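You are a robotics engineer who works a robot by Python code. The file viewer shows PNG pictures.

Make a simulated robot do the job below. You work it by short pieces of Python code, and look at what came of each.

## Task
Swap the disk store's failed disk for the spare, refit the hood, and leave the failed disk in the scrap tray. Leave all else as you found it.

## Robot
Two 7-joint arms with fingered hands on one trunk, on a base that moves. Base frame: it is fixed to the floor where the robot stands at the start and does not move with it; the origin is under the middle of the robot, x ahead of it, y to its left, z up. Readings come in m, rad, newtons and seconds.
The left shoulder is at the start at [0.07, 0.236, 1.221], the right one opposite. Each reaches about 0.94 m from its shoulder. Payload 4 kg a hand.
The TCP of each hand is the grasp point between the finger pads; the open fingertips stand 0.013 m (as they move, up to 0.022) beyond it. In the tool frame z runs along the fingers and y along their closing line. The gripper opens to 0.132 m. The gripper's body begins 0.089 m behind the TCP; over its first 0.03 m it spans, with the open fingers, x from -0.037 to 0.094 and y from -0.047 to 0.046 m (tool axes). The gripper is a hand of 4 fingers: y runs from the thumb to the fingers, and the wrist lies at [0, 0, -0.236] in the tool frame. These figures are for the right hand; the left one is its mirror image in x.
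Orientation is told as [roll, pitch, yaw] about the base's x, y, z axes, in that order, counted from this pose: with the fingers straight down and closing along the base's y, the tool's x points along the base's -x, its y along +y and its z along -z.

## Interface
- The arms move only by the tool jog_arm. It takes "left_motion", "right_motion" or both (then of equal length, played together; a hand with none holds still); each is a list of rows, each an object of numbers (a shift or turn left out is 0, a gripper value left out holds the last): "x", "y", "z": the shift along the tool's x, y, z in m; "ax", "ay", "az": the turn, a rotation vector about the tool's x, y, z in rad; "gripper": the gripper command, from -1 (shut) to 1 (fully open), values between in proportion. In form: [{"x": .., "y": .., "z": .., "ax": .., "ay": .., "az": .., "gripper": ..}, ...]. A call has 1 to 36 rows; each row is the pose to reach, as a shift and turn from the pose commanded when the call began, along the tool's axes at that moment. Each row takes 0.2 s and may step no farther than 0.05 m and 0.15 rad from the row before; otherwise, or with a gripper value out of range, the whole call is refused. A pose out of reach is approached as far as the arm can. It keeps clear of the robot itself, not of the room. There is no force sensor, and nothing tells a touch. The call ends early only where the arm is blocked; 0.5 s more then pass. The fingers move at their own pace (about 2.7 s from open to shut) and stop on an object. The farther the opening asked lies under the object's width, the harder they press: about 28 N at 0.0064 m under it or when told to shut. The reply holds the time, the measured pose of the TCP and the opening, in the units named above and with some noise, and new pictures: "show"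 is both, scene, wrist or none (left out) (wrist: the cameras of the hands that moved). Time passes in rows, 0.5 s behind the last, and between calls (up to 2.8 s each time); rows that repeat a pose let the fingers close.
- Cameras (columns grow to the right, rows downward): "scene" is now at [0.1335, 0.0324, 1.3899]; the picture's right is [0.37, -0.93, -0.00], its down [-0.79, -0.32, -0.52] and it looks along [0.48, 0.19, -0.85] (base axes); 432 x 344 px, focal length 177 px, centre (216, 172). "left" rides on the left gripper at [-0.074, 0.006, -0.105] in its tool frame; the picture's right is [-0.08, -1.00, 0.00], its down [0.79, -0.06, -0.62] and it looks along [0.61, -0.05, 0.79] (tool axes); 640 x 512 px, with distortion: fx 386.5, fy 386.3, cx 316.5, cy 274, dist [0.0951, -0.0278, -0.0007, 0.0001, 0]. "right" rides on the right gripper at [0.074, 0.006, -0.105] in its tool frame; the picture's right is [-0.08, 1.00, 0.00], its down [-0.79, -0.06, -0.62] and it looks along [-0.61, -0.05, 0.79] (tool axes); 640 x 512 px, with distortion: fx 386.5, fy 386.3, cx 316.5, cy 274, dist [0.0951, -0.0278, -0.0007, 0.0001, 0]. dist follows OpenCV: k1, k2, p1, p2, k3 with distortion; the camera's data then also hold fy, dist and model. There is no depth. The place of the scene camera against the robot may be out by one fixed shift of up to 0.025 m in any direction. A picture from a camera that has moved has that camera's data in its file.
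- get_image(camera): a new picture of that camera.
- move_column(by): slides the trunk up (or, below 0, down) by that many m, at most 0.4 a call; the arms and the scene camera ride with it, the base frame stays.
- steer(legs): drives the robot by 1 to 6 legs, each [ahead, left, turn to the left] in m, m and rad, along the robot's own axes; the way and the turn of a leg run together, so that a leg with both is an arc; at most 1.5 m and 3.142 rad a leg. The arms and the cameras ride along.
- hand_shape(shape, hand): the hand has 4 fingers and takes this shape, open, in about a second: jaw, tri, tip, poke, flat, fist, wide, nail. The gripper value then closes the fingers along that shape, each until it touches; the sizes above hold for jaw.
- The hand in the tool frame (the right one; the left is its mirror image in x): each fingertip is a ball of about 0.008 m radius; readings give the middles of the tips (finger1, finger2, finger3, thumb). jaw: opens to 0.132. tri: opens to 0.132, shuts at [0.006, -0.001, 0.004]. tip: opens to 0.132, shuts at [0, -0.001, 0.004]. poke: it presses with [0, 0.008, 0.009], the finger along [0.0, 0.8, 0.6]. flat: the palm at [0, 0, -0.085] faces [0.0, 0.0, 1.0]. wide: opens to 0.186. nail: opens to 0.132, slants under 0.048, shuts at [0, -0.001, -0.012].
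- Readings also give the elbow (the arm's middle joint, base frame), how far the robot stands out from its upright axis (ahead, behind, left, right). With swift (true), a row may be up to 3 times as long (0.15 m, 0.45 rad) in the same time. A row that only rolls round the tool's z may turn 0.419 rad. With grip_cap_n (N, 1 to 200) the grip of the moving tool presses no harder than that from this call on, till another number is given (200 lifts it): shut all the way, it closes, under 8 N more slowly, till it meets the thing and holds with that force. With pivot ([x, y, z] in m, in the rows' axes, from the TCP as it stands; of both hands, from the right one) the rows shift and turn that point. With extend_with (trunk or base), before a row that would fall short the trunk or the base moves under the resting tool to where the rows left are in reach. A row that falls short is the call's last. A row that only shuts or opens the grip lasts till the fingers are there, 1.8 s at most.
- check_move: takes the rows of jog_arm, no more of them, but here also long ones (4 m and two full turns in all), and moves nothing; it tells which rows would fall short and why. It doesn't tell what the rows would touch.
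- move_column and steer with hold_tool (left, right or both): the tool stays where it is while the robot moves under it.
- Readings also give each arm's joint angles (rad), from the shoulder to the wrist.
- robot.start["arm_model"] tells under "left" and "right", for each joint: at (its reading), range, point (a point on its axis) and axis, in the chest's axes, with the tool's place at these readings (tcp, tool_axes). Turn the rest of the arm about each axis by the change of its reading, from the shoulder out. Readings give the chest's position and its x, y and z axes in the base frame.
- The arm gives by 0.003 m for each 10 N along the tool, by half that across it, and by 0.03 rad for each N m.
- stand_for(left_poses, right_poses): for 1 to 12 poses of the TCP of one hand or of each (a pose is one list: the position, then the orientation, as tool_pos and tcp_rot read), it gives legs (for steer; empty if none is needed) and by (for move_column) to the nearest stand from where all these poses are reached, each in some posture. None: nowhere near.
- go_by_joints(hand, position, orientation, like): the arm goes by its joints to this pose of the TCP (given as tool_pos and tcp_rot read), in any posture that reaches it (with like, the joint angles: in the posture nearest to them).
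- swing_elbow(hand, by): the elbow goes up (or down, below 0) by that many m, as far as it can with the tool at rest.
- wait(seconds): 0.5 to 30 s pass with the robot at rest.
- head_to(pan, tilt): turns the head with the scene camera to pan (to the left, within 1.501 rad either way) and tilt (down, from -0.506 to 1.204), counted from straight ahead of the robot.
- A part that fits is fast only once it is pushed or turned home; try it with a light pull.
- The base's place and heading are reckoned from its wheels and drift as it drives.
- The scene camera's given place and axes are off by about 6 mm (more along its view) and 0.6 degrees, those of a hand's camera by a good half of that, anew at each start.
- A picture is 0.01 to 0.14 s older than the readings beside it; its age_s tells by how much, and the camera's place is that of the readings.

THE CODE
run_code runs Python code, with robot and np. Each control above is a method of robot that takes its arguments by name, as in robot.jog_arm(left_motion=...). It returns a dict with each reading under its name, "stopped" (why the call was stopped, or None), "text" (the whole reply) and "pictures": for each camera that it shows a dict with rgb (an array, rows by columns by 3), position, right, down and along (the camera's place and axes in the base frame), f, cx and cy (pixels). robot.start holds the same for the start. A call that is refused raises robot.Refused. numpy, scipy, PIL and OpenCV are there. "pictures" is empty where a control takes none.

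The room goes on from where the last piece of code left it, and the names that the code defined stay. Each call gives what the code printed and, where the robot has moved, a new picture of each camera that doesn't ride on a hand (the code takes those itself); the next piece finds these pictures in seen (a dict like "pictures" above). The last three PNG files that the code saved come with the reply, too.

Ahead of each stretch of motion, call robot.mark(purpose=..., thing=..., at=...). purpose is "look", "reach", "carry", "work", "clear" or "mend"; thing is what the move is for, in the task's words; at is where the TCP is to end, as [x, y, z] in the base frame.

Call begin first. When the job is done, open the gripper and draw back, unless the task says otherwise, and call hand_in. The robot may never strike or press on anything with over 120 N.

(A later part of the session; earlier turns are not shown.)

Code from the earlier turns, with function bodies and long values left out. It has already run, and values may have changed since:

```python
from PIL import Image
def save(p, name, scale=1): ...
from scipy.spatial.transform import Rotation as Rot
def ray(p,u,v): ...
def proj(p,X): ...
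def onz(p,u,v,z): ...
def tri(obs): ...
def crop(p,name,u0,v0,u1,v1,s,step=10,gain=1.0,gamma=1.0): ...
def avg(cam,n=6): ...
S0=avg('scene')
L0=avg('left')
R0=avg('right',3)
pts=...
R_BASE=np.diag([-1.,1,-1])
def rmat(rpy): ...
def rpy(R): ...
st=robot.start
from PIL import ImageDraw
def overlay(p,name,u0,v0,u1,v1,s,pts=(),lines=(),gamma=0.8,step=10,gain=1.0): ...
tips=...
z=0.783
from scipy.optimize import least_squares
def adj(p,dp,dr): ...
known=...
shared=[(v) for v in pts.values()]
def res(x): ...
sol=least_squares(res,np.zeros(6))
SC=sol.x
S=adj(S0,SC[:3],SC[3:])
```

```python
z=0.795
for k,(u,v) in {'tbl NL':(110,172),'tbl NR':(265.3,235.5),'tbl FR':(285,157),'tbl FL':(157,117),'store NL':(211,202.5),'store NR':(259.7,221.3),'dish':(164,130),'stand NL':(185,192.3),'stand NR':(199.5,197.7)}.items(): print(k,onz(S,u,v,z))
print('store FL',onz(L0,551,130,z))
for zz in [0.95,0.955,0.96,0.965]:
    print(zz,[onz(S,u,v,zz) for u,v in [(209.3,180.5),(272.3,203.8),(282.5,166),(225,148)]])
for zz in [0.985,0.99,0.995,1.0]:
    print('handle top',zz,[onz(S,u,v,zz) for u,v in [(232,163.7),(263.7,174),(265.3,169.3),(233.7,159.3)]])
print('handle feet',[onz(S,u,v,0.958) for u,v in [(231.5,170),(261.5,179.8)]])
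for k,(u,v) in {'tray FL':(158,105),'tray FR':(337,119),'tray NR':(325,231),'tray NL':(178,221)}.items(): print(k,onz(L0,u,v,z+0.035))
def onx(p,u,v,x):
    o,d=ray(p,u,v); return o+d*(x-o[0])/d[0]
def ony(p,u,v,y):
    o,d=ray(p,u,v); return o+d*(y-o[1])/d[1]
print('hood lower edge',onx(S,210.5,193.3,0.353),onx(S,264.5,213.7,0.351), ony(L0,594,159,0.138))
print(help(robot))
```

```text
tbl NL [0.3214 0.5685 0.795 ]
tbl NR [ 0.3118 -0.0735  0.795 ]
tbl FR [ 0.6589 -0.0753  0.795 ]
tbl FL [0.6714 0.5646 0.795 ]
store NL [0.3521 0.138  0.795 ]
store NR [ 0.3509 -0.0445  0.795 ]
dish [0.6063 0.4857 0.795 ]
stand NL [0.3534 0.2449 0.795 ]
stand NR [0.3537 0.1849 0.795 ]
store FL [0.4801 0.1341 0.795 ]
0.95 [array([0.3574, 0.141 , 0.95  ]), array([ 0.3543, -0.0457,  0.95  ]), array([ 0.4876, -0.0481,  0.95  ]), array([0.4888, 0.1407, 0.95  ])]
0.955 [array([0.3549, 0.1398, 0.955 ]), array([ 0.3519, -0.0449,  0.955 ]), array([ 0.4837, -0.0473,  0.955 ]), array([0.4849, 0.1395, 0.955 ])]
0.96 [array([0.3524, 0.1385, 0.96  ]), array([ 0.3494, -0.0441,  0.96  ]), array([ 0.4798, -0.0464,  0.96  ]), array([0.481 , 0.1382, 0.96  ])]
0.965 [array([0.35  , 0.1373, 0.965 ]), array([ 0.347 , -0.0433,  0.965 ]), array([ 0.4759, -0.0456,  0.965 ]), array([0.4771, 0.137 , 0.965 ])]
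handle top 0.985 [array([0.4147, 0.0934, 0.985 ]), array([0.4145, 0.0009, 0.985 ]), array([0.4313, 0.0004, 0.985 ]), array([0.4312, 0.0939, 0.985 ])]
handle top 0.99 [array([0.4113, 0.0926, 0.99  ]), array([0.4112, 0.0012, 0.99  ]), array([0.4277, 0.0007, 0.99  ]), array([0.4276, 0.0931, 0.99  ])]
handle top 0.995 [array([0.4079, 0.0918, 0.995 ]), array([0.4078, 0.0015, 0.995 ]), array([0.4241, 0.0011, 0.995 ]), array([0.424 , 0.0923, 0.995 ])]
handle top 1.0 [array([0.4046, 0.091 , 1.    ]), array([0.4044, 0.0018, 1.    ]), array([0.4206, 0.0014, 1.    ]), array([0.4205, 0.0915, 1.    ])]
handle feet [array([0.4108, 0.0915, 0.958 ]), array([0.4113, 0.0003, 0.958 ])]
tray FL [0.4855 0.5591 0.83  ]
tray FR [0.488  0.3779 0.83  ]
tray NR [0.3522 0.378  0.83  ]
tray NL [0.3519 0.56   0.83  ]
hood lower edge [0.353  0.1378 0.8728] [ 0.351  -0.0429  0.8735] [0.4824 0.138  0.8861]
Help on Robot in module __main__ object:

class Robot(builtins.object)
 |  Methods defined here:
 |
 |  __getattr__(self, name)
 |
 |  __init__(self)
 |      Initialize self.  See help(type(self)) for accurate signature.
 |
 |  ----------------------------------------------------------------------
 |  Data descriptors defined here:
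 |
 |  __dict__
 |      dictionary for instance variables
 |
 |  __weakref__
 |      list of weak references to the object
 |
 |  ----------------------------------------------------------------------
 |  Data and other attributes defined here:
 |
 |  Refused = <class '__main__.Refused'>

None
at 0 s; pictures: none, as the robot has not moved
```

```python
from scipy.interpolate import PchipInterpolator
CMD={h:[np.array(st[h+'_tool_pos'],float),rmat([0,0,0]),1.0] for h in ['left','right']}
LAST={'r':st}
def mkpath(h,wps,vmax=0.04,wmax=0.13,n=None,ease=True):
    """wps: list of (pos, R or None, grip or None); smooth path from commanded pose."""
    p0,R0_,g0=CMD[h]
    Ps=[p0];Rs=[R0_];Gs=[g0]
    for w in wps:
        Ps.append(np.array(w[0],float)); Rs.append(Rs[-1] if w[1] is None else w[1]); Gs.append(Gs[-1] if len(w)<3 or w[2] is None else w[2])
    rv=[Rot.from_matrix(R0_.T@R).as_rotvec() for R in Rs]
    s=[0]
    for i in range(1,len(Ps)):
        s.append(s[-1]+max(np.linalg.norm(Ps[i]-Ps[i-1])/vmax,Rot.from_matrix(Rs[i-1].T@Rs[i]).magnitude()/wmax,0.3))
    s=np.array(s); D=np.c_[np.array(Ps),np.array(rv),Gs]
    f=PchipInterpolator(s,D,axis=0)
    N=n or max(1,int(np.ceil(s[-1])))
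    while True:
        t=np.linspace(0,1,N+1)
        if ease and N>2:
            tt=np.linspace(0,1,401); a=min(0.3,1.5/N); v=np.minimum(1,np.minimum(tt,1-tt)/a+0.15); c=np.r_[0,np.cumsum((v[1:]+v[:-1])/2)]; t=np.interp(t,tt,c/c[-1])
        Q=f(t*s[-1])
        dp=np.linalg.norm(np.diff(Q[:,:3],axis=0),axis=1).max()
        dr=max((Rot.from_rotvec(Q[i,3:6]).inv()*Rot.from_rotvec(Q[i+1,3:6])).magnitude() for i in range(N))
        if (dp<=min(0.049,vmax*1.2) and dr<=min(0.147,wmax*1.12)) or n: break
        N+=1
    rows=[]
    for q in Q[1:]:
        d=R0_.T@(q[:3]-p0)
        rows.append(dict(x=float(d[0]),y=float(d[1]),z=float(d[2]),ax=float(q[3]),ay=float(q[4]),az=float(q[5]),gripper=float(np.clip(q[6],-1,1))))
    return rows,[Ps[-1],Rs[-1],Gs[-1]]
def report(r,hs=('left','right')):
    print('t',r.get('clock'),'stopped',r.get('stopped'),'chest',r.get('chest position'),'base',r.get('robot x, y, heading'))
    for h in hs:
        print(h,'pos',r[h+'_tool_pos'],'rot',r[h+'_tcp_rot'],'gap',r[h+'_finger_gap'],'| cmd',CMD[h][0],rpy(CMD[h][1]),round(CMD[h][2],3))
        print('   q',r[h+'_joint angles'],'elbow',r[h+'_elbow'])
def go(left=None,right=None,vmax=0.04,wmax=0.13,ease=True,**kw):
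    W={h:w for h,w in (('left',left),('right',right)) if w}
    out={h:mkpath(h,w,vmax,wmax,ease=ease) for h,w in W.items()}
    N=max(len(o[0]) for o in out.values())
    out={h:mkpath(h,w,vmax,wmax,n=N,ease=ease) for h,w in W.items()}
    r=robot.jog_arm(**{h+'_motion':o[0] for h,o in out.items()},**kw)
    for h,o in out.items(): CMD[h]=o[1]
    LAST['r']=r; print('rows',N); report(r,list(W))
    if r['stopped']: print(r['text'])
    return r
def chk(h,wps,**k):
    rows,_=mkpath(h,wps,**k); r=robot.check_move(**{h+'_motion':rows}); print(len(rows),r['text'])
def g_of(w): return 2*w/0.132-1
def yaw(deg): return rmat([0,0,np.radians(deg)])
chk('right',[((0.43,-0.06,1.085),yaw(90),g_of(.07)),((0.417,0.047,1.04),None),((0.417,0.047,0.984),None),((0.417,0.047,1.10),None),((0.42,-0.25,1.10),None)])
chk('left',[((0.42,0.2,1.10),None),((0.417,-0.015,1.05),None),((0.417,-0.015,0.92),None),((0.417,-0.015,1.10),None),((0.42,0.47,1.10),None),((0.42,0.47,0.93),None)])
```

```text
Traceback (most recent call last):
  File "code7", line 51, in <module>
    chk('right',[((0.43,-0.06,1.085),yaw(90),g_of(.07)),((0.417,0.047,1.04),None),((0.417,0.047,0.984),None),((0.417,0.047,1.10),None),((0.42,-0.25,1.10),None)])
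    ~~~^^^^^^^^^^^^^^^^^^^^^^^^^^^^^^^^^^^^^^^^^^^^^^^^^^^^^^^^^^^^^^^^^^^^^^^^^^^^^^^^^^^^^^^^^^^^^^^^^^^^^^^^^^^^^^^^^^^^^^^^^^^^^^^^^^^^^^^^^^^^^^^^^^^^^^^^^^
  File "code7", line 48, in chk
    rows,_=mkpath(h,wps,**k); r=robot.check_move(**{h+'_motion':rows}); print(len(rows),r['text'])
                                ~~~~~~~~~~~~~~~~^^^^^^^^^^^^^^^^^^^^^^
Refused: the rows must be a list of 1 to 36 entries
at 0 s; pictures: none, as the robot has not moved
```

```python
def chk(h,wps,**k):
    p0,R0_,g=CMD[h]; rows=[]; R=R0_
    for w in wps:
        R=R if w[1] is None else w[1]
        d=R0_.T@(np.array(w[0])-p0); a=Rot.from_matrix(R0_.T@R).as_rotvec()
        rows.append(dict(zip(['x','y','z','ax','ay','az'],map(float,np.r_[d,a]))))
    r=robot.check_move(**{h+'_motion':rows}); print(h,len(rows),r['text']); return r
r=chk('right',[((0.43,-0.06,1.085),yaw(90),g_of(.07)),((0.417,0.047,1.04),None),((0.417,0.047,0.984),None),((0.417,0.047,1.10),None),((0.42,-0.25,1.10),None)])
r=chk('right',[((0.43,-0.06,1.085),yaw(-90),g_of(.07)),((0.417,0.047,1.04),None),((0.417,0.047,0.984),None),((0.417,0.047,1.10),None),((0.42,-0.25,1.10),None)])
r=chk('left',[((0.42,0.2,1.10),None),((0.417,0.1,1.05),None),((0.417,-0.015,1.05),None),((0.417,-0.015,0.92),None),((0.417,-0.015,1.10),None),((0.42,0.47,1.10),None),((0.42,0.47,0.93),None)])
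print(r.keys())
```

```text
right 5 every row is in reach
right fingertips at the last pose, as now bent (base frame): [[0.345, -0.273, 1.095], [0.345, -0.25, 1.095], [0.345, -0.227, 1.095], [0.494, -0.251, 1.096]]
right 5 right hand would fall short: row 1, 2, 3, 4, 5 (row 1: joint 5, 7 at its end (1 is at the shoulder); short by 0.01 m and 0.122 rad; another posture of the arm reaches the last pose; with extend_with the robot looks for a place from which the rows are in reach)
right fingertips at the last pose, as now bent (base frame): [[0.493, -0.228, 1.095], [0.493, -0.251, 1.095], [0.493, -0.274, 1.095], [0.344, -0.25, 1.096]]
left 7 left hand would fall short: row 2, 3, 4, 5, 6 (row 2: joint 2, 5 at its end (1 is at the shoulder); short by 0.025 m and 0.0 rad; another posture of the arm reaches the last pose; with extend_with the robot looks for a place from which the rows are in reach)
left fingertips at the last pose, as now bent (base frame): [[0.442, 0.544, 0.927], [0.419, 0.544, 0.927], [0.396, 0.544, 0.927], [0.419, 0.394, 0.928]]
dict_keys(['stopped', 'text', 'left hand would fall short', 'left fingertips at the last pose, as now bent (base frame)', 'pictures'])
at 0 s; pictures: scene
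```

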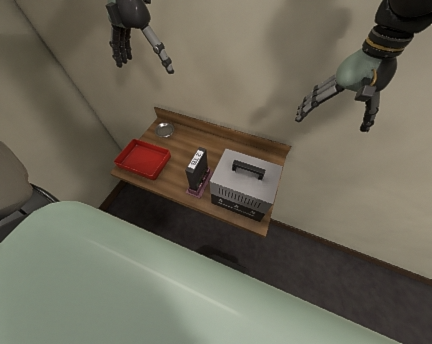

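```python
AM=st['arm_model']
def fk(h,q,allp=False):
    m=AM[h]; R=np.eye(3); t=np.zeros(3); ps=[]
    for i in range(7):
        a=np.array(m['axis'][i]); a=a/np.linalg.norm(a); p=np.array(m['point'][i])
        ps.append(R@p+t)
        Ri=Rot.from_rotvec(a*(q[i]-m['at'][i])).as_matrix()
        t=R@(p-Ri@p)+t; R=R@Ri
    P_=R@np.array(m['tcp'])+t; Rt=R@np.array(m['tool_axes']).T
    return (P_,Rt,ps) if allp else (P_,Rt)
CH=np.array(st['chest position']); CA=np.array(st['chest axes']).T
def ik(h,p,R,q0,dz=0,dy=0,w=0.02):
    rg=np.array(AM[h]['range']); pc=CA.T@(np.array(p)-CH-[0,dy,dz]); Rc=CA.T@R
    def f(q):
        P_,Rt=fk(h,q)
        mar=np.maximum(0,0.3-np.minimum(q-rg[:,0],rg[:,1]-q))
        return np.r_[(P_-pc)*10,Rot.from_matrix(Rt@Rc.T).as_rotvec()*3,w*(q-q0),mar*0.1]
    s=least_squares(f,np.clip(q0,rg[:,0]+1e-3,rg[:,1]-1e-3),bounds=(rg[:,0],rg[:,1]))
    return s.x,np.linalg.norm(s.fun[:3])/10,np.linalg.norm(s.fun[3:6])/3,np.minimum(s.x-rg[:,0],rg[:,1]-s.x).min()
seqL=[(0.42,0.3,1.10),(0.417,0.1,1.08),(0.417,-0.015,1.05),(0.417,-0.015,0.92),(0.417,-0.015,1.10),(0.42,0.2,1.10),(0.42,0.47,1.10),(0.42,0.47,0.93)]
for dz in [0,0.1,0.2]:
  for name,q0,R in [('now',np.array(AM['left']['at']),yaw(0)),('mirror',np.array([2.2,0.335,-1.936,1.548,-1.46,0.6,-2.0]),yaw(0))]:
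    print(dz,name); q=q0
    for p in seqL:
        q,e,er,m=ik('left',p,R,q,dz); print('  ',p,np.round(q,2),round(e,4),round(er,3),round(m,2),np.round(CH+[0,0,dz]+CA@fk('left',q,True)[2][3],2))
```

```text
0 now
   (0.42, 0.3, 1.1) [-0.33  2.35  0.6   2.15 -1.21  0.67 -2.06] 0.0 0.0 0.21 [0.18 0.47 1.46]
   (0.417, 0.1, 1.08) [-1.    2.57  1.48  2.13 -1.47  0.51 -1.57] 0.0095 0.035 0.0 [0.33 0.4  1.38]
   (0.417, -0.015, 1.05) [-1.14  2.57  1.54  2.19 -1.3   0.38 -1.44] 0.0633 0.216 0.0 [0.35 0.4  1.35]
   (0.417, -0.015, 0.92) [-1.15  2.57  1.18  2.24 -1.01  0.15 -1.48] 0.0796 0.233 0.0 [0.35 0.4  1.33]
   (0.417, -0.015, 1.1) [-1.    2.57  1.54  2.16 -1.28  0.5  -1.43] 0.0633 0.219 0.0 [0.33 0.4  1.39]
   (0.42, 0.2, 1.1) [-0.6   2.45  1.01  2.16 -1.27  0.65 -1.78] 0.0 0.0 0.12 [0.24 0.44 1.45]
   (0.42, 0.47, 1.1) [-0.11  2.32  0.08  1.91 -1.22  0.67 -2.61] 0.0 0.0 0.25 [0.13 0.49 1.45]
   (0.42, 0.47, 0.93) [-0.41  2.13  0.05  1.98 -0.99  0.31 -2.5 ] 0.0 0.0 0.44 [0.17 0.53 1.38]
0 mirror
   (0.42, 0.3, 1.1) [ 2.7   0.87 -2.37  2.14 -1.36  0.63 -2.09] 0.0001 0.0 0.11 [0.19 0.49 1.43]
   (0.417, 0.1, 1.08) [ 2.44  0.45 -2.03  2.12 -1.12  0.63 -1.5 ] 0.0 0.0 0.35 [0.29 0.36 1.46]
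   (0.417, -0.015, 1.05) [ 2.32  0.15 -1.94  1.94 -1.06  0.59 -1.33] 0.0 0.0 0.41 [0.33 0.26 1.45]
   (0.417, -0.015, 0.92) [ 2.08  0.07 -2.09  1.96 -0.95  0.3  -1.29] 0.0 0.0 0.47 [0.38 0.23 1.38]
   (0.417, -0.015, 1.1) [ 2.4   0.16 -1.91  1.9  -1.11  0.71 -1.37] 0.0 0.0 0.36 [0.31 0.26 1.47]
   (0.42, 0.2, 1.1) [ 2.62  0.65 -2.24  2.17 -1.17  0.68 -1.76] 0.0 0.0 0.29 [0.23 0.43 1.46]
   (0.42, 0.47, 1.1) [ 2.71  1.04 -2.57  1.85 -1.47  0.46 -2.56] 0.0585 0.039 0.0 [0.17 0.53 1.38]
   (0.42, 0.47, 0.93) [ 2.33  1.35 -2.38  1.92 -1.46  0.12 -2.62] 0.0001 0.0 0.01 [0.16 0.57 1.27]
0.1 now
   (0.42, 0.3, 1.1) [-0.56  2.28  0.6   2.23 -1.12  0.4  -1.99] 0.0 0.0 0.28 [0.22 0.49 1.51]
   (0.417, 0.1, 1.08) [-1.15  2.57  1.34  2.19 -1.33  0.28 -1.53] 0.011 0.038 0.0 [0.35 0.4  1.44]
   (0.417, -0.015, 1.05) [-1.15  2.57  1.27  2.23 -1.08  0.2  -1.46] 0.0732 0.225 0.0 [0.35 0.4  1.44]
   (0.417, -0.015, 0.92) [-1.15  2.57  0.91  2.24 -0.76 -0.   -1.58] 0.1135 0.27 0.0 [0.36 0.4  1.43]
   (0.417, -0.015, 1.1) [-1.15  2.57  1.42  2.21 -1.2   0.29 -1.44] 0.0661 0.216 0.0 [0.35 0.4  1.44]
   (0.42, 0.2, 1.1) [-0.87  2.41  1.03  2.23 -1.23  0.37 -1.72] 0.0 0.0 0.16 [0.29 0.45 1.49]
   (0.42, 0.47, 1.1) [-0.26  2.12  0.12  1.97 -1.19  0.42 -2.55] 0.0 0.0 0.28 [0.15 0.53 1.49]
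   (0.42, 0.47, 0.93) [-0.76  2.07  0.17  1.9  -0.85  0.14 -2.52] 0.0 0.0 0.39 [0.21 0.54 1.42]
0.1 mirror
   (0.42, 0.3, 1.1) [ 2.43  0.96 -2.33  2.21 -1.29  0.36 -2.02] 0.0 0.0 0.18 [0.23 0.51 1.47]
   (0.417, 0.1, 1.08) [ 2.19  0.44 -2.05  2.17 -1.11  0.35 -1.47] 0.0 0.0 0.34 [0.34 0.36 1.5 ]
   (0.417, -0.015, 1.05) [ 2.07  0.12 -1.98  1.96 -1.07  0.34 -1.32] 0.0 0.0 0.39 [0.38 0.25 1.48]
   (0.417, -0.015, 0.92) [ 1.83  0.03 -2.15  1.85 -0.96  0.1  -1.37] 0.0 0.0 0.42 [0.41 0.22 1.39]
   (0.417, -0.015, 1.1) [ 2.15  0.15 -1.91  1.96 -1.12  0.44 -1.33] 0.0 0.0 0.34 [0.37 0.26 1.5 ]
   (0.42, 0.2, 1.1) [ 2.32  0.71 -2.18  2.24 -1.17  0.38 -1.71] 0.0 0.0 0.28 [0.29 0.44 1.5 ]
   (0.42, 0.47, 1.1) [ 2.59  1.21 -2.57  1.9  -1.47  0.29 -2.6 ] 0.0166 0.002 0.0 [0.16 0.55 1.42]
   (0.42, 0.47, 0.93) [ 1.98  1.33 -2.31  1.86 -1.21 -0.01 -2.65] 0.0 0.0 0.25 [0.17 0.57 1.34]
0.2 now
   (0.42, 0.3, 1.1) [-0.83  2.29  0.56  2.2  -0.98  0.15 -1.99] 0.0 0.0 0.28 [0.27 0.49 1.56]
   (0.417, 0.1, 1.08) [-1.15  2.57  1.    2.21 -1.02  0.08 -1.58] 0.0294 0.087 0.0 [0.36 0.4  1.53]
   (0.417, -0.015, 1.05) [-1.15  2.57  0.99  2.24 -0.83  0.04 -1.55] 0.1012 0.259 0.0 [0.36 0.4  1.53]
   (0.417, -0.015, 0.92) [-1.15  2.57  0.67  2.23 -0.54 -0.09 -1.71] 0.1676 0.301 0.0 [0.36 0.41 1.52]
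   (0.417, -0.015, 1.1) [-1.15  2.57  1.13  2.24 -0.96  0.11 -1.5 ] 0.0848 0.24 0.0 [0.36 0.4  1.53]
   (0.42, 0.2, 1.1) [-1.02  2.48  0.84  2.21 -1.02  0.13 -1.71] 0.0001 0.0 0.08 [0.33 0.43 1.55]
   (0.42, 0.47, 1.1) [-0.59  1.94  0.31  1.94 -1.17  0.17 -2.57] 0.0 0.0 0.29 [0.17 0.56 1.51]
   (0.42, 0.47, 0.93) [-1.11  2.25  0.12  1.77 -0.47  0.11 -2.43] 0.0001 0.0 0.04 [0.28 0.5  1.49]
0.2 mirror
   (0.42, 0.3, 1.1) [ 2.11  0.99 -2.28  2.19 -1.21  0.09 -2.03] 0.0 0.0 0.26 [0.26 0.51 1.51]
   (0.417, 0.1, 1.08) [ 1.9   0.43 -2.06  2.11 -1.13  0.08 -1.51] 0.0 0.0 0.34 [0.38 0.36 1.51]
   (0.417, -0.015, 1.05) [ 1.79  0.1  -2.    1.87 -1.12  0.09 -1.39] 0.0 0.0 0.35 [0.41 0.24 1.48]
   (0.417, -0.015, 0.92) [ 1.55  0.02 -2.18  1.66 -0.97 -0.07 -1.51] 0.0 0.0 0.39 [0.42 0.22 1.4 ]
   (0.417, -0.015, 1.1) [ 1.88  0.13 -1.93  1.92 -1.17  0.18 -1.37] 0.0 0.0 0.3 [0.4  0.25 1.52]
   (0.42, 0.2, 1.1) [ 2.    0.73 -2.14  2.2  -1.17  0.1  -1.73] 0.0 0.0 0.3 [0.33 0.45 1.52]
   (0.42, 0.47, 1.1) [ 2.2   1.36 -2.33  1.91 -1.4   0.07 -2.63] 0.0001 0.0 0.07 [0.16 0.57 1.46]
   (0.42, 0.47, 0.93) [ 1.65  1.23 -2.28  1.72 -0.94 -0.06 -2.68] 0.0 0.0 0.29 [0.21 0.55 1.41]
at 0 s; pictures: none, as the robot has not moved
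```

```python
def run_seq(h,q0,seq,dx,dy,dz):
    q=np.array(q0); ms=[]; out=[]
    for p,R in seq:
        q,e,er,m=ik(h,np.array(p)-[dx,0,0],R,q,dz,dy); ms.append(m if e<0.001 else -e); out.append(q)
    return np.round(ms,2),out
sL=[(p,yaw(0)) for p in [(0.417,0.1,1.08),(0.417,-0.015,1.08),(0.417,-0.015,0.92),(0.417,0.21,1.10),(0.417,0.21,0.92),(0.42,0.45,1.05),(0.42,0.45,0.92)]]
sR=[(p,yaw(90)) for p in [(0.43,-0.1,1.09),(0.417,0.047,0.984),(0.417,0.047,1.10),(0.42,-0.3,1.10)]]
for dx in [0,-0.05]:
  for dy in [-0.15,-0.2,-0.25]:
    for dz in [0,0.08]:
        print(dx,dy,dz,run_seq('left',AM['left']['at'],sL,dx,dy,dz)[0],run_seq('right',AM['right']['at'],sR,dx,dy,dz)[0])
```

```text
0 -0.15 0 [ 0.19  0.   -0.    0.23  0.34  0.17  0.28] [0.3  0.03 0.04 0.3 ]
0 -0.15 0.08 [ 0.24  0.   -0.03  0.29  0.28  0.25  0.3 ] [0.33 0.01 0.04 0.3 ]
0 -0.2 0 [0.24 0.09 0.06 0.25 0.39 0.13 0.26] [ 0.3  -0.02 -0.02  0.39]
0 -0.2 0.08 [ 0.28  0.11 -0.    0.29  0.36  0.22  0.29] [ 0.31 -0.02 -0.02  0.29]
0 -0.25 0 [0.26 0.17 0.18 0.25 0.44 0.12 0.26] [ 0.18 -0.04 -0.04  0.43]
0 -0.25 0.08 [0.32 0.21 0.08 0.3  0.44 0.22 0.28] [ 0.17 -0.04 -0.04  0.29]
-0.05 -0.15 0 [ 0.12 -0.   -0.01  0.2   0.3   0.17  0.28] [ 0.31  0.   -0.    0.3 ]
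-0.05 -0.15 0.08 [ 0.18  0.   -0.03  0.29  0.2   0.25  0.29] [ 0.37 -0.   -0.    0.29]
-0.05 -0.2 0 [0.17 0.02 0.01 0.21 0.33 0.11 0.26] [ 0.27 -0.02 -0.02  0.38]
-0.05 -0.2 0.08 [ 0.25  0.05 -0.01  0.29  0.26  0.21  0.22] [ 0.27 -0.02 -0.02  0.28]
-0.05 -0.25 0 [0.21 0.1  0.12 0.22 0.37 0.12 0.25] [ 0.11 -0.05 -0.05  0.42]
-0.05 -0.25 0.08 [0.28 0.16 0.04 0.3  0.28 0.21 0.11] [ 0.13 -0.05 -0.05  0.29]
at 0 s; pictures: none, as the robot has not moved
```

```python
qa=np.array(AM['left']['at'])
for tgt,Rr in [((0.42,0.2,1.12),yaw(0)),((0.42,0.06,1.10),yaw(0)),((0.40,0.06,1.10),yaw(180))]:
    qb,e,er,m=ik('left',tgt,Rr,np.array([2.4,0.45,-2.0,2.1,-1.1,0.6,-1.5 if Rr[0,0]<0 else 1.6]))
    print(tgt,np.round(qb,2),e,m)
    for t in np.linspace(0,1,11):
        p,R,ps=fk('left',qa+(qb-qa)*t,True)
        print('   ',np.round(CH+CA@p,3),np.round(np.degrees(rpy(CA@R))),'elbow',np.round(CH+CA@ps[3],2),'wrist',np.round(CH+CA@ps[5],2))
```

```text
(0.42, 0.2, 1.12) [ 2.67  0.64 -2.25  2.15 -1.18  0.73 -1.78] 1.1331989451558034e-05 0.2886547127397039
    [0.532 0.403 1.149] [ 0. -0. -0.] elbow [0.23 0.42 1.47] wrist [0.53 0.4  1.39]
    [0.475 0.496 1.172] [-7. -5. 17.] elbow [0.14 0.48 1.46] wrist [0.45 0.52 1.41]
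    [0.426 0.534 1.146] [-19.  -4.  29.] elbow [0.07 0.52 1.42] wrist [0.37 0.59 1.37]
    [0.411 0.517 1.1  ] [-31.   1.  34.] elbow [0.04 0.56 1.35] wrist [0.35 0.62 1.3 ]
    [0.425 0.453 1.064] [-42.   7.  31.] elbow [0.05 0.58 1.28] wrist [0.36 0.6  1.24]
    [0.448 0.362 1.054] [-49.  11.  22.] elbow [0.09 0.58 1.23] wrist [0.41 0.54 1.21]
    [0.458 0.267 1.067] [-50.  11.  11.] elbow [0.16 0.57 1.22] wrist [0.45 0.45 1.22]
    [0.449 0.191 1.084] [-45.  10.   1.] elbow [0.22 0.55 1.25] wrist [0.47 0.36 1.25]
    [0.431 0.15  1.094] [-34.   8.  -5.] elbow [0.26 0.51 1.31] wrist [0.47 0.28 1.29]
    [0.42  0.154 1.1  ] [-18.   6.  -5.] elbow [0.26 0.47 1.39] wrist [0.45 0.22 1.32]
    [0.42 0.2  1.12] [ 0. -0.  0.] elbow [0.22 0.42 1.47] wrist [0.42 0.2  1.36]
(0.42, 0.06, 1.1) [ 2.43  0.35 -1.96  2.03 -1.14  0.69 -1.47] 2.3996345743948255e-06 0.32716269302826007
    [0.532 0.403 1.149] [ 0. -0. -0.] elbow [0.23 0.42 1.47] wrist [0.53 0.4  1.39]
    [0.482 0.492 1.165] [-9. -5. 18.] elbow [0.14 0.48 1.45] wrist [0.45 0.52 1.4 ]
    [0.443 0.525 1.136] [-22.  -3.  32.] elbow [0.08 0.53 1.4 ] wrist [0.39 0.59 1.35]
    [0.437 0.501 1.09 ] [-34.   4.  37.] elbow [0.06 0.57 1.33] wrist [0.37 0.62 1.28]
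    [0.459 0.427 1.058] [-45.  12.  34.] elbow [0.08 0.58 1.25] wrist [0.39 0.59 1.22]
    [0.484 0.323 1.057] [-52.  17.  24.] elbow [0.13 0.58 1.2 ] wrist [0.45 0.51 1.2 ]
    [0.491 0.21  1.079] [-54.  18.  12.] elbow [0.21 0.55 1.2 ] wrist [0.49 0.41 1.21]
    [0.472 0.113 1.103] [-49.  17.   2.] elbow [0.28 0.51 1.23] wrist [0.51 0.29 1.25]
    [0.439 0.049 1.111] [-37.  14.  -3.] elbow [0.32 0.46 1.3 ] wrist [0.49 0.19 1.3 ]
    [0.416 0.031 1.103] [-19.   9.  -4.] elbow [0.33 0.4  1.38] wrist [0.46 0.11 1.32]
    [0.42 0.06 1.1 ] [-0. -0. -0.] elbow [0.3  0.33 1.47] wrist [0.42 0.06 1.34]
(0.4, 0.06, 1.1) [ 2.44  0.37 -1.93  2.1  -1.14  0.68  1.73] 2.690114877139876e-06 0.3305974444009636
    [0.532 0.403 1.149] [ 0. -0. -0.] elbow [0.23 0.42 1.47] wrist [0.53 0.4  1.39]
    [0.482 0.489 1.166] [-10.  -2.  36.] elbow [0.14 0.48 1.46] wrist [0.45 0.52 1.4 ]
    [0.443 0.52  1.138] [-19.  10.  65.] elbow [0.08 0.53 1.4 ] wrist [0.39 0.59 1.36]
    [0.436 0.495 1.094] [-18.  30.  87.] elbow [0.06 0.57 1.33] wrist [0.37 0.61 1.29]
    [0.456 0.421 1.065] [ -2.  46. 109.] elbow [0.08 0.58 1.26] wrist [0.39 0.58 1.23]
    [0.48  0.317 1.065] [ 26.  49. 134.] elbow [0.13 0.58 1.21] wrist [0.44 0.5  1.2 ]
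    [0.483 0.206 1.088] [ 43.  40. 146.] elbow [0.2  0.56 1.2 ] wrist [0.48 0.4  1.22]
    [0.461 0.11  1.112] [ 46.  25. 146.] elbow [0.27 0.52 1.23] wrist [0.5  0.29 1.26]
    [0.425 0.048 1.119] [ 38.   8. 148.] elbow [0.32 0.47 1.3 ] wrist [0.48 0.19 1.3 ]
    [0.399 0.031 1.108] [ 21.  -3. 159.] elbow [0.33 0.4  1.38] wrist [0.44 0.11 1.33]
    [0.4  0.06 1.1 ] [  0.  -0. 180.] elbow [0.29 0.33 1.47] wrist [0.4  0.06 1.34]
at 0 s; pictures: none, as the robot has not moved
```

```python
print('left wall',onz(L0,100,232,0.0),onz(L0,60,100,0.0),onz(S,125,184,0.0))
robot.mark(purpose='reach',thing='hood',at=[0.417,0.047,0.984])
r=go(right=[((0.42,-0.035,1.07),yaw(90),g_of(0.08))])
R1=avg('right',3); save(R1,'a.png',2)
```

```text
left wall [-0.2315  1.1455  0.    ] [0.2227 1.1333 0.    ] [0.5158 1.0647 0.    ]
rows 13
t 3.8 stopped None chest [0.0034, 0.0009, 1.2206] base [-0.0033, -0.0002, -0.003]
right pos [0.4189, -0.0348, 1.0685] rot [0.0, 0.002, 1.573] gap 0.0793 | cmd [ 0.42  -0.035  1.07 ] [0.     0.     1.5708] 0.212
   q [2.395, 0.281, -1.981, 2.044, -1.061, 0.628, 0.19] elbow [0.3127, -0.3021, 1.4644]
at 4 s; pictures: scene, a.png
```

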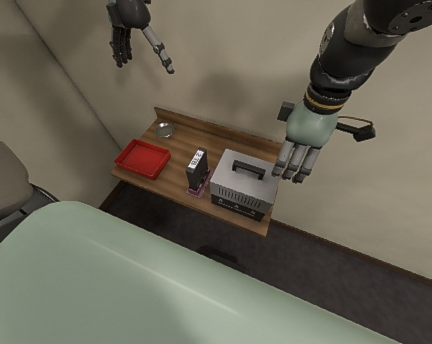

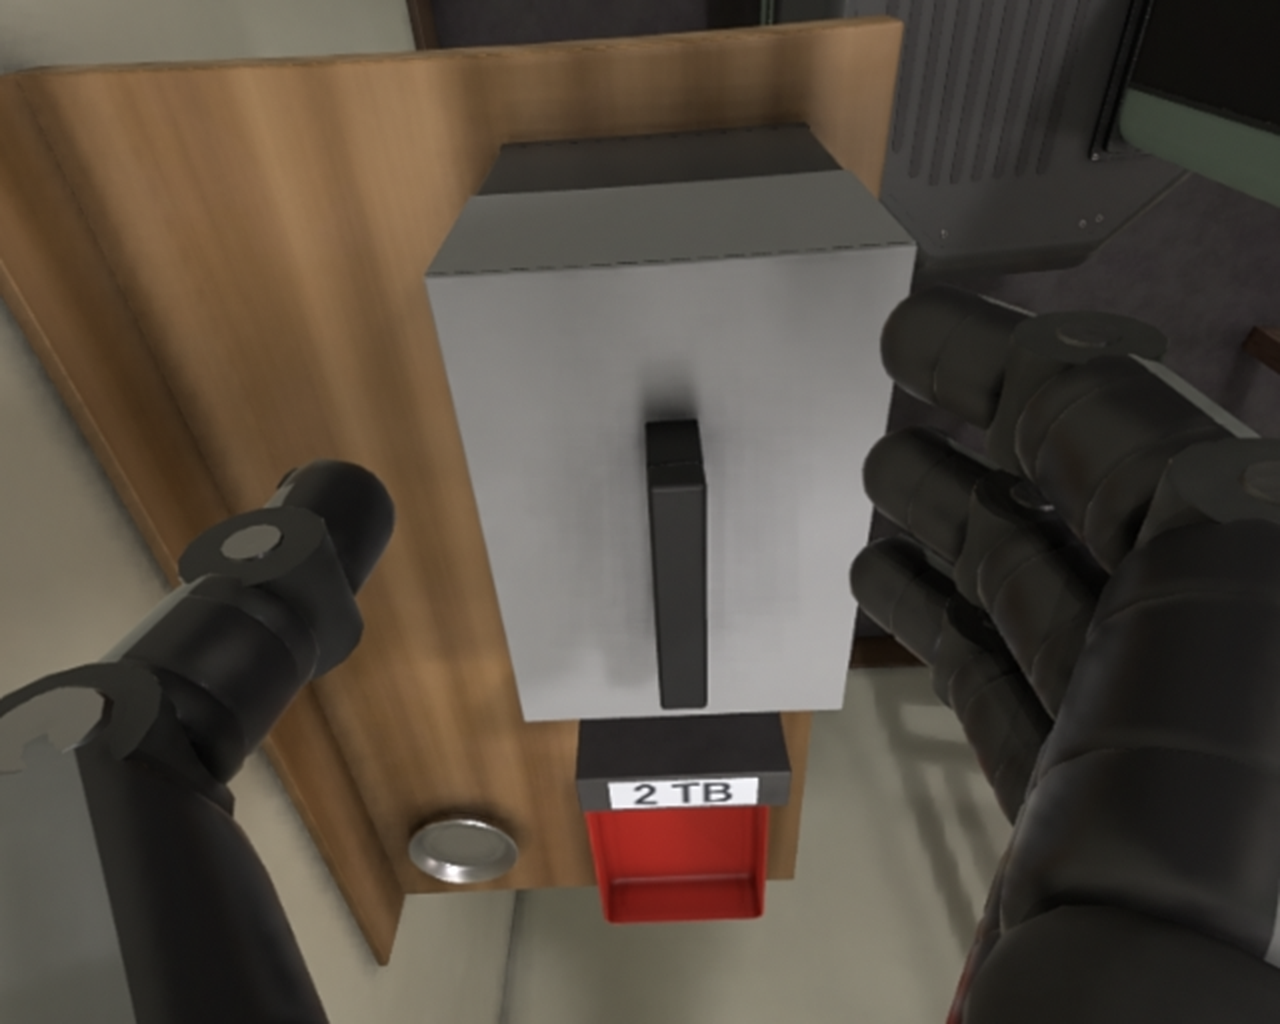

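```python
crop(R1,'a.png',200,50,470,250,5,20,gamma=.7)
crop(R1,'b.png',250,320,420,420,8,10,gamma=.7)
o={'hood NR':[(S,272.3,203.8),(R1,457.5,121.5)],'hood FR':[(S,282.5,166),(R1,212.5,137)],'hood FL':[(S,225,148),(R1,262,360)],'hood NL':[(S,209.3,180.5),(R1,420.5,354)],
'h NR':[(S,263.7,174),(R1,353,242)],'h FR':[(S,265.3,169.3),(R1,324.5,243.5)],'h FL':[(S,233.7,159.3),(R1,330,354)],'h NL':[(S,232,163.7),(R1,353,353.5)],
'tbl NR':[(S,265.3,235.5),(R1,451,11)],'store NR':[(S,259.7,221.3),(R1,403,62)],
'disk NL':[(L0,479,289.5),(R1,393,401.5)],'disk FL':[(L0,520.5,199.3),(R1,291,404)],'disk FR':[(L0,552.5,201),(R1,288.5,388)],'disk NR':[(L0,504,291.5),(R1,395,385)],'tbl NL':[(L0,181,227),(R1,396.5,439)]}
for k,v in o.items(): print(k,tri(v))
```

```text
hood NR (array([ 0.3462, -0.042 ,  0.9678]), [0.001, 0.001])
hood FR (array([ 0.4716, -0.0446,  0.9707]), [0.0001, 0.0001])
hood FL (array([0.4764, 0.1368, 0.9664]), [0.0004, 0.0004])
hood NL (array([0.349 , 0.137 , 0.9679]), [0.0006, 0.0006])
h NR (array([0.4023, 0.0025, 1.0041]), [0.0007, 0.0007])
h FR (array([0.4173, 0.002 , 1.0051]), [0.0004, 0.0004])
h FL (array([0.4193, 0.0914, 1.0025]), [0.0005, 0.0005])
h NL (array([0.4038, 0.0912, 1.0028]), [0.001, 0.001])
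tbl NR (array([ 0.3106, -0.071 ,  0.8013]), [0.0016, 0.0016])
store NR (array([ 0.3464, -0.0416,  0.8094]), [0.0014, 0.0014])
disk NL (array([0.3661, 0.2261, 0.9494]), [0.0016, 0.0016])
disk FL (array([0.4658, 0.2254, 0.9481]), [0.0016, 0.0016])
disk FR (array([0.4655, 0.1992, 0.9485]), [0.0021, 0.0021])
disk NR (array([0.3652, 0.2007, 0.9491]), [0.0017, 0.0017])
tbl NL (array([0.3218, 0.5696, 0.7968]), [0.0005, 0.0005])
at 4 s; pictures: a.png, b.png
```

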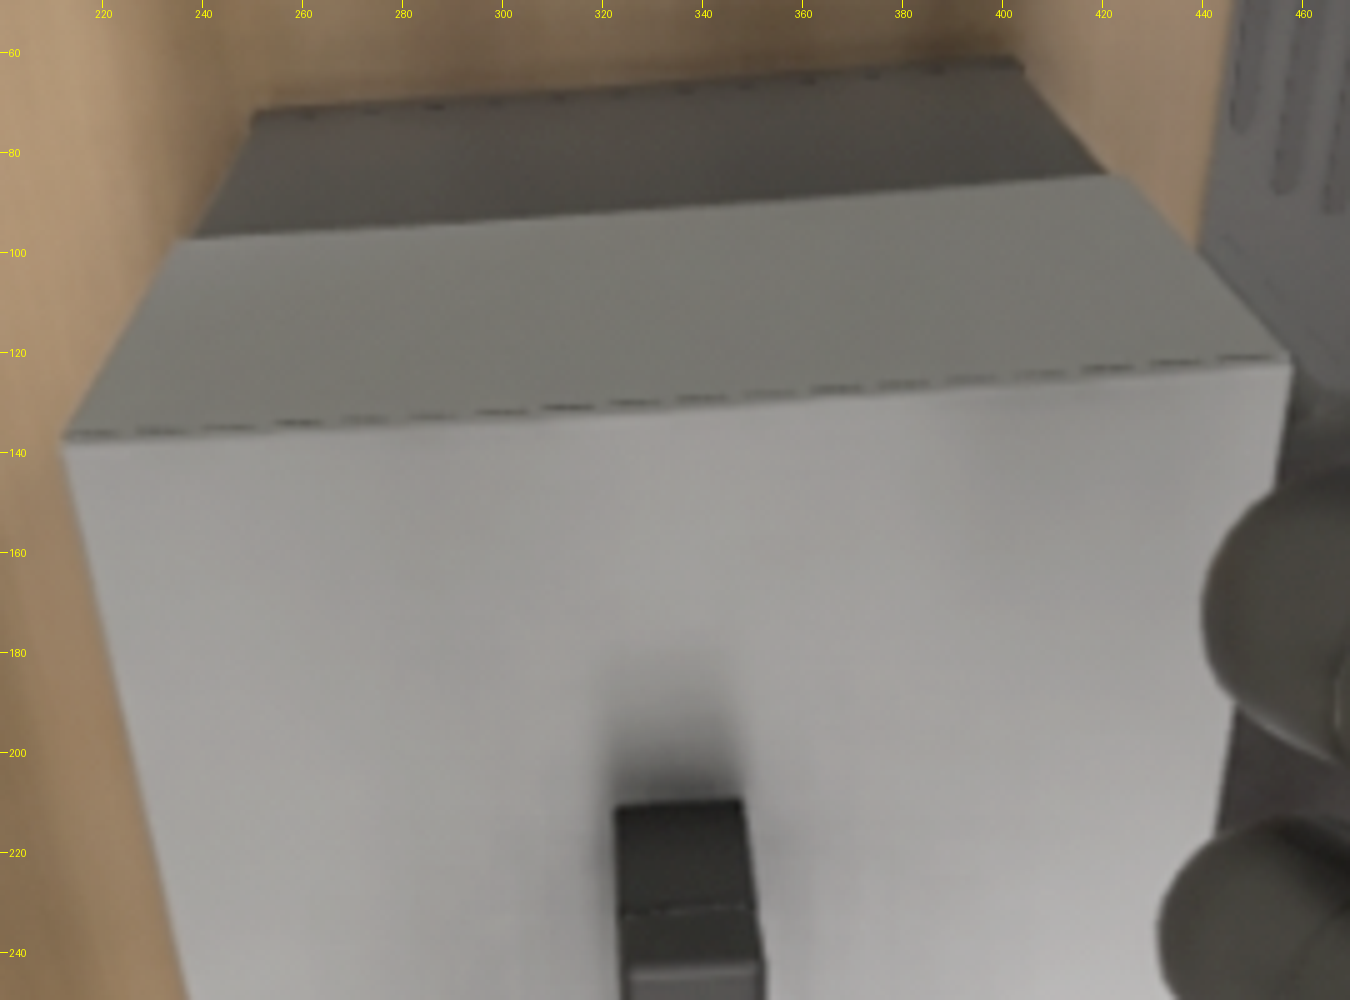

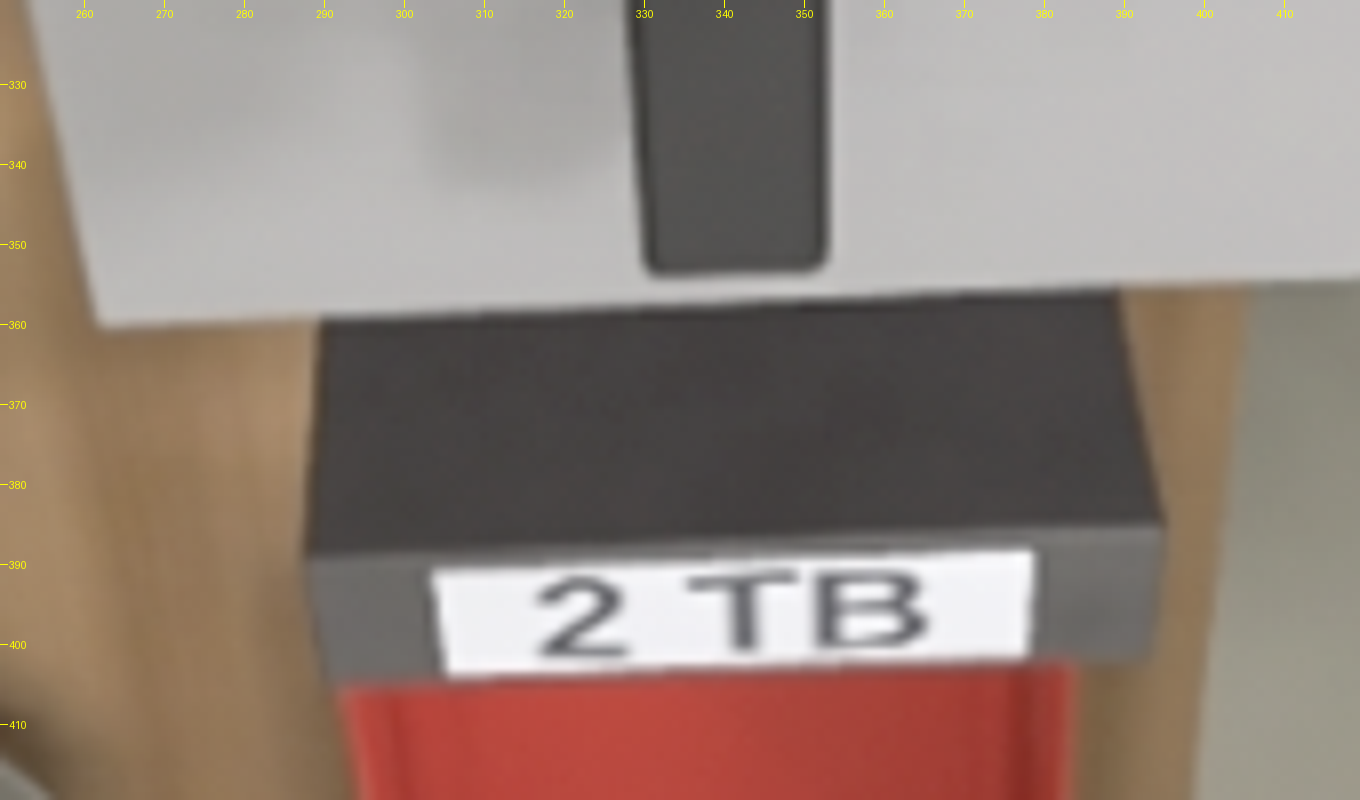

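```python
# generic bundle: mount errors are constant in each camera's own frame
def camfix(p,e):
    M=np.stack([p['right'],p['down'],p['along']],1); U,_,Vt=np.linalg.svd(M); M=U@Vt
    q=dict(p); q['position']=np.array(p['position'])+M@e[:3]
    M2=M@Rot.from_rotvec(e[3:6]).as_matrix(); q['right'],q['down'],q['along']=M2.T
    return q
PIC={'S0':(S0,'scene'),'L0':(L0,'left'),'R0':(R0,'right'),'R1':(R1,'right')}
def box(c,yw,lx,ly,sx,sy,z):
    return np.r_[np.array(c)+Rot.from_euler('z',yw).as_matrix()[:2,:2]@[sx*lx/2,sy*ly/2],z]
PAR0=dict(zt=0.797,hx=0.411,hy=0.047,hyaw=0,hlx=0.127,hly=0.181,hz=0.968,hzb=0.885,bw=0.016,bl=0.09,bz=1.003,dx=0.416,dy=0.213,dyaw=0,dz=0.948,slx=0.125,sly=0.18)
def model(P):
    M={}
    for n,(sx,sy) in dict(NR=(-1,-1),NL=(-1,1),FR=(1,-1),FL=(1,1)).items():
        c=(P['hx'],P['hy'])
        M['hood'+n]=box(c,P['hyaw'],P['hlx'],P['hly'],sx,sy,P['hz'])
        M['hoodb'+n]=box(c,P['hyaw'],P['hlx'],P['hly'],sx,sy,P['hzb'])
        M['bar'+n]=box(c,P['hyaw'],P['bw'],P['bl'],sx,sy,P['bz'])
        M['store'+n]=box(c,P['hyaw'],P['slx'],P['sly'],sx,sy,P['zt'])
        M['disk'+n]=box((P['dx'],P['dy']),P['dyaw'],0.1016,0.0261,sx,sy,P['dz'])
    return M
OBS=[('hoodNR','S0',272.3,203.8),('hoodNR','R1',457.7,121.7),('hoodFR','S0',282.5,166),('hoodFR','R1',211.7,137.3),('hoodFL','S0',225,148),('hoodFL','R1',261.7,360.3),('hoodNL','S0',209.3,180.5),('hoodNL','R1',420.5,354),
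('barNR','S0',263.7,174),('barNR','R1',352.7,242.3),('barFR','S0',265.3,169.3),('barFR','R1',324,243.5),('barFL','S0',233.7,159.3),('barFL','R1',330,354.3),('barNL','S0',232,163.7),('barNL','R1',353.3,353.5),
('hoodbNR','R1',424,84),('hoodbFR','R1',235,97.5),('hoodbNL','S0',210.5,193.3),('hoodbNR','S0',264.5,213.7),('hoodbFL','L0',594,159),
('storeNR','S0',259.7,221.3),('storeNR','R1',403,60.5),('storeFR','R1',250,71.5),('storeNL','S0',211,202.5),('storeFL','L0',551,130),
('diskNL','L0',479,289.5),('diskNL','R1',393,402),('diskFL','L0',520.5,199.3),('diskFL','R1',290.7,404.7),('diskFR','L0',552.5,201),('diskFR','R1',287.5,389),('diskNR','L0',504,291.5),('diskNR','R1',395.3,385),
('diskFL','S0',198,146.3),('diskFR','S0',205.7,149),('diskNL','S0',185,169.7),('diskNR','S0',192.5,172.5),
('tNL','L0',179.5,227),('tNL','R1',396.5,439),('tNL','S0',110,172),('tNR','S0',265.3,235.5),('tNR','R1',450.5,11),('tFR','S0',285,157),('tFR','R0',349.5,177),('tFL','S0',157,117),('tFL','R1',202,446.5),
('ltip0','S0',128.7,56),('ltip1','S0',123.7,60),('ltip2','S0',118.5,64),('ltip3','S0',169.7,70),('ltip4','S0',298,118.5),('ltip7','S0',364,128)]
FREE={'tNL':(0.32,0.57),'tNR':(0.31,-0.07),'tFR':(0.657,-0.076),'tFL':(0.66,0.565)}
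for k,v in FREE.items(): PAR0[k+'x'],PAR0[k+'y']=v
def full(P):
    M=model(P)
    for k in FREE: M[k]=np.array([P[k+'x'],P[k+'y'],P['zt']])
    for i,t in enumerate(tips): M['ltip%d'%i]=t
    return M
def bundle(PAR0,full,OBS,extra=None):
    keys=list(PAR0); pk=list(PIC); cams=['scene','left','right']
    def unpack(x):
        P=dict(zip(keys,x)); n=len(keys)
        E={c:x[n+6*i:n+6*i+6] for i,c in enumerate(cams)}; n+=18
        J={k:x[n+6*i:n+6*i+6] for i,k in enumerate(pk)}
        return P,E,J
    def f(x):
        P,E,J=unpack(x); M=full(P); C={k:camfix(p,E[c]+J[k]) for k,(p,c) in PIC.items()}; r=[]
        for n,k,u,v in OBS: r+=list((proj(C[k],M[n])[0]-[u,v])/(0.5 if k[0]=='S' else 0.8))
        r+=list(E['scene']/np.r_[[0.015]*3,[0.008]*3])
        for c in ['left','right']: r+=list(E[c]/np.r_[[0.0025]*3,[0.005]*3])
        for k in pk: r+=list(J[k]/np.r_[[0.0005]*3,[0.0012]*3])
        if extra: r+=list(extra(P))
        return np.array(r)
    x0=np.r_[list(PAR0.values()),np.zeros(18+6*len(pk))]
    s=least_squares(f,x0,x_scale=0.001,loss='soft_l1',f_scale=2)
    P,E,J=unpack(s.x); sd=np.sqrt(np.diag(np.linalg.pinv(s.jac.T@s.jac)))
    print({k:(round(float(v),4),round(float(e),4)) for (k,v),e in zip(P.items(),sd)}); print(E)
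    rr=s.fun[:2*len(OBS)].reshape(-1,2); print('rms',rr.std(),[(o[:2],np.round(q,1)) for o,q in zip(OBS,rr) if np.abs(q).max()>2])
    return P,E,J
PB,EB,JB=bundle(PAR0,full,OBS)
```

```text
{'zt': (0.7938, 0.0027), 'hx': (0.412, 0.0011), 'hy': (0.0476, 0.0009), 'hyaw': (-0.0158, 0.0034), 'hlx': (0.1297, 0.0008), 'hly': (0.1825, 0.0011), 'hz': (0.9622, 0.0018), 'hzb': (0.8803, 0.0022), 'bw': (0.0155, 0.0005), 'bl': (0.0897, 0.0007), 'bz': (0.9988, 0.0016), 'dx': (0.4147, 0.0012), 'dy': (0.2147, 0.0012), 'dyaw': (-0.0107, 0.0068), 'dz': (0.9457, 0.0017), 'slx': (0.1304, 0.0012), 'sly': (0.1814, 0.0015), 'tNLx': (0.3203, 0.0019), 'tNLy': (0.5733, 0.0029), 'tNRx': (0.3101, 0.0013), 'tNRy': (-0.0722, 0.0012), 'tFRx': (0.6571, 0.0017), 'tFRy': (-0.0769, 0.0014), 'tFLx': (0.6742, 0.0029), 'tFLy': (0.565, 0.0035)}
{'scene': array([ 0.0003, -0.007 , -0.0158,  0.0022, -0.0015,  0.0031]), 'left': array([-0.002 , -0.    ,  0.0028, -0.    , -0.0011,  0.001 ]), 'right': array([-0.0019, -0.0028, -0.0009,  0.0007,  0.0037,  0.0003])}
rms 0.5287807871551424 []
at 4 s; pictures: none, as the robot has not moved
```

```python
print(LAST['r']['right_fingertips'])
RH=yaw(89.1)
robot.mark(purpose='reach',thing='hood',at=[0.4115,0.0476,0.997])
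r=go(right=[((0.4125,0.04,1.04),RH,g_of(0.055)),((0.4115,0.0476,0.997),RH,g_of(0.045))],vmax=0.03)
print(r['right_fingertips'])
R2=avg('right',3); save(R2,'a.png',2)
```

```text
[[0.0228, 0.0469, 0.0053], [0.0004, 0.0472, 0.0044], [-0.0238, 0.0466, 0.0046], [0.0001, -0.0497, 0.0039]]
rows 5
t 5.2 stopped None chest [0.0048, 0.0026, 1.2216] base [-0.0033, -0.0002, -0.003]
right pos [0.4108, 0.0456, 0.997] rot [0.004, 0.003, 1.554] gap 0.047 | cmd [0.4115 0.0476 0.997 ] [0.     0.     1.5551] -0.318
   q [2.239, 0.038, -1.983, 1.932, -0.977, 0.496, 0.351] elbow [0.3528, -0.2222, 1.4271]
[[0.0234, 0.0307, 0.0046], [-0.0005, 0.0308, 0.005], [-0.023, 0.0306, 0.005], [-0.0004, -0.0346, 0.0043]]
at 5 s; pictures: scene, a.png
```

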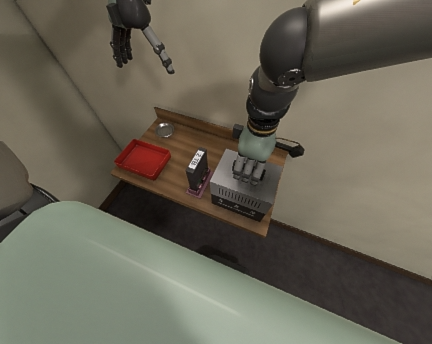

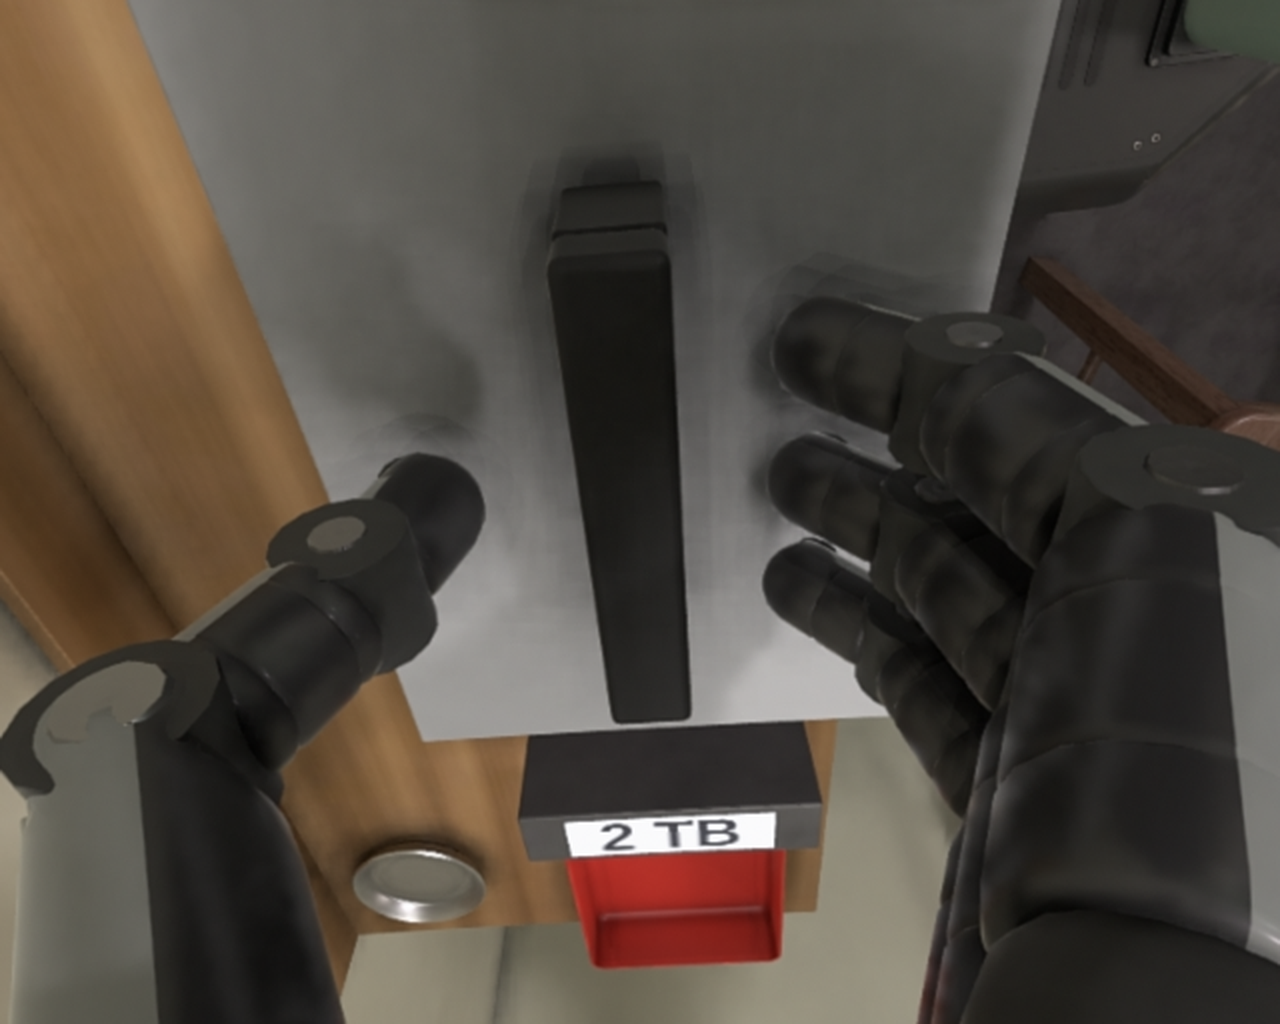

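```python
PIC['R2']=(R2,'right')
OBS+=[('barNR','R2',334.5,125),('barFR','R2',273.5,129),('barFL','R2',306,361.5),('barNL','R2',345.5,359.5),('hoodFL','R2',211.5,370.5),
('diskFR','R2',259,409.5),('diskNR','R2',410.5,401.5),('diskFL','R2',264,430),('diskNL','R2',408,423.5),('tNL','R2',407.5,455.5),('tFL','R2',179,467)]
PB,EB,JB=bundle(PAR0,full,OBS)
C2=camfix(R2,EB['right']+JB['R2'])
print('bar lower edge',ony(C2,305,114.5,PB['hy']-PB['bl']/2),'foot',ony(C2,305,92,PB['hy']-PB['bl']/2))
```

```text
{'zt': (0.795, 0.0023), 'hx': (0.4116, 0.001), 'hy': (0.0473, 0.0009), 'hyaw': (-0.0161, 0.0031), 'hlx': (0.1288, 0.0006), 'hly': (0.1816, 0.0009), 'hz': (0.9636, 0.0015), 'hzb': (0.882, 0.0019), 'bw': (0.0154, 0.0002), 'bl': (0.0901, 0.0006), 'bz': (0.9996, 0.0015), 'dx': (0.4144, 0.0011), 'dy': (0.2142, 0.001), 'dyaw': (-0.0118, 0.0059), 'dz': (0.9471, 0.0015), 'slx': (0.1298, 0.0011), 'sly': (0.1799, 0.0013), 'tNLx': (0.3202, 0.0018), 'tNLy': (0.5716, 0.0026), 'tNRx': (0.3102, 0.0013), 'tNRy': (-0.0716, 0.0011), 'tFRx': (0.6573, 0.0016), 'tFRy': (-0.0763, 0.0014), 'tFLx': (0.6732, 0.0024), 'tFLy': (0.5644, 0.0031)}
{'scene': array([ 0.0009, -0.0064, -0.0153,  0.0036, -0.002 ,  0.0025]), 'left': array([-0.0014,  0.0003,  0.0029, -0.0011, -0.0002,  0.0023]), 'right': array([-0.001 , -0.0025,  0.0003,  0.0005,  0.0038,  0.0004])}
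rms 0.5756720448226273 []
bar lower edge [0.4108 0.0023 0.9888] foot [0.4112 0.0023 0.9649]
at 5 s; pictures: none, as the robot has not moved
```

```python
def grip(h,g,n=1,**kw):
    r=robot.jog_arm(**{h+'_motion':[{'gripper':float(g)}]*n},**kw); CMD[h][2]=g; LAST['r']=r; report(r,[h]); print(r[h+'_fingertips']); return r
r=grip('right',-1)
HOOD_SEAT=dict(pos=np.array(r['right_tool_pos']),rot=r['right_tcp_rot'],cmd=CMD['right'][0].copy(),q=r['right_joint angles'])
R3=avg('right',3); save(R3,'a.png',1.5)
S3=avg('scene',4)
```

```text
t 7.3 stopped None chest [0.0045, 0.0022, 1.2226] base [-0.0033, -0.0002, -0.003]
right pos [0.4097, 0.0467, 0.9978] rot [0.006, 0.003, 1.554] gap 0.013 | cmd [0.4115 0.0476 0.997 ] [0.     0.     1.5551] -1
   q [2.238, 0.038, -1.983, 1.932, -0.976, 0.496, 0.351] elbow [0.3528, -0.2222, 1.4271]
[[0.0234, 0.0133, 0.0046], [-0.0004, 0.0133, 0.005], [-0.0233, 0.0129, 0.0045], [-0.0002, -0.0145, 0.0034]]
at 7 s; pictures: scene, a.png
```

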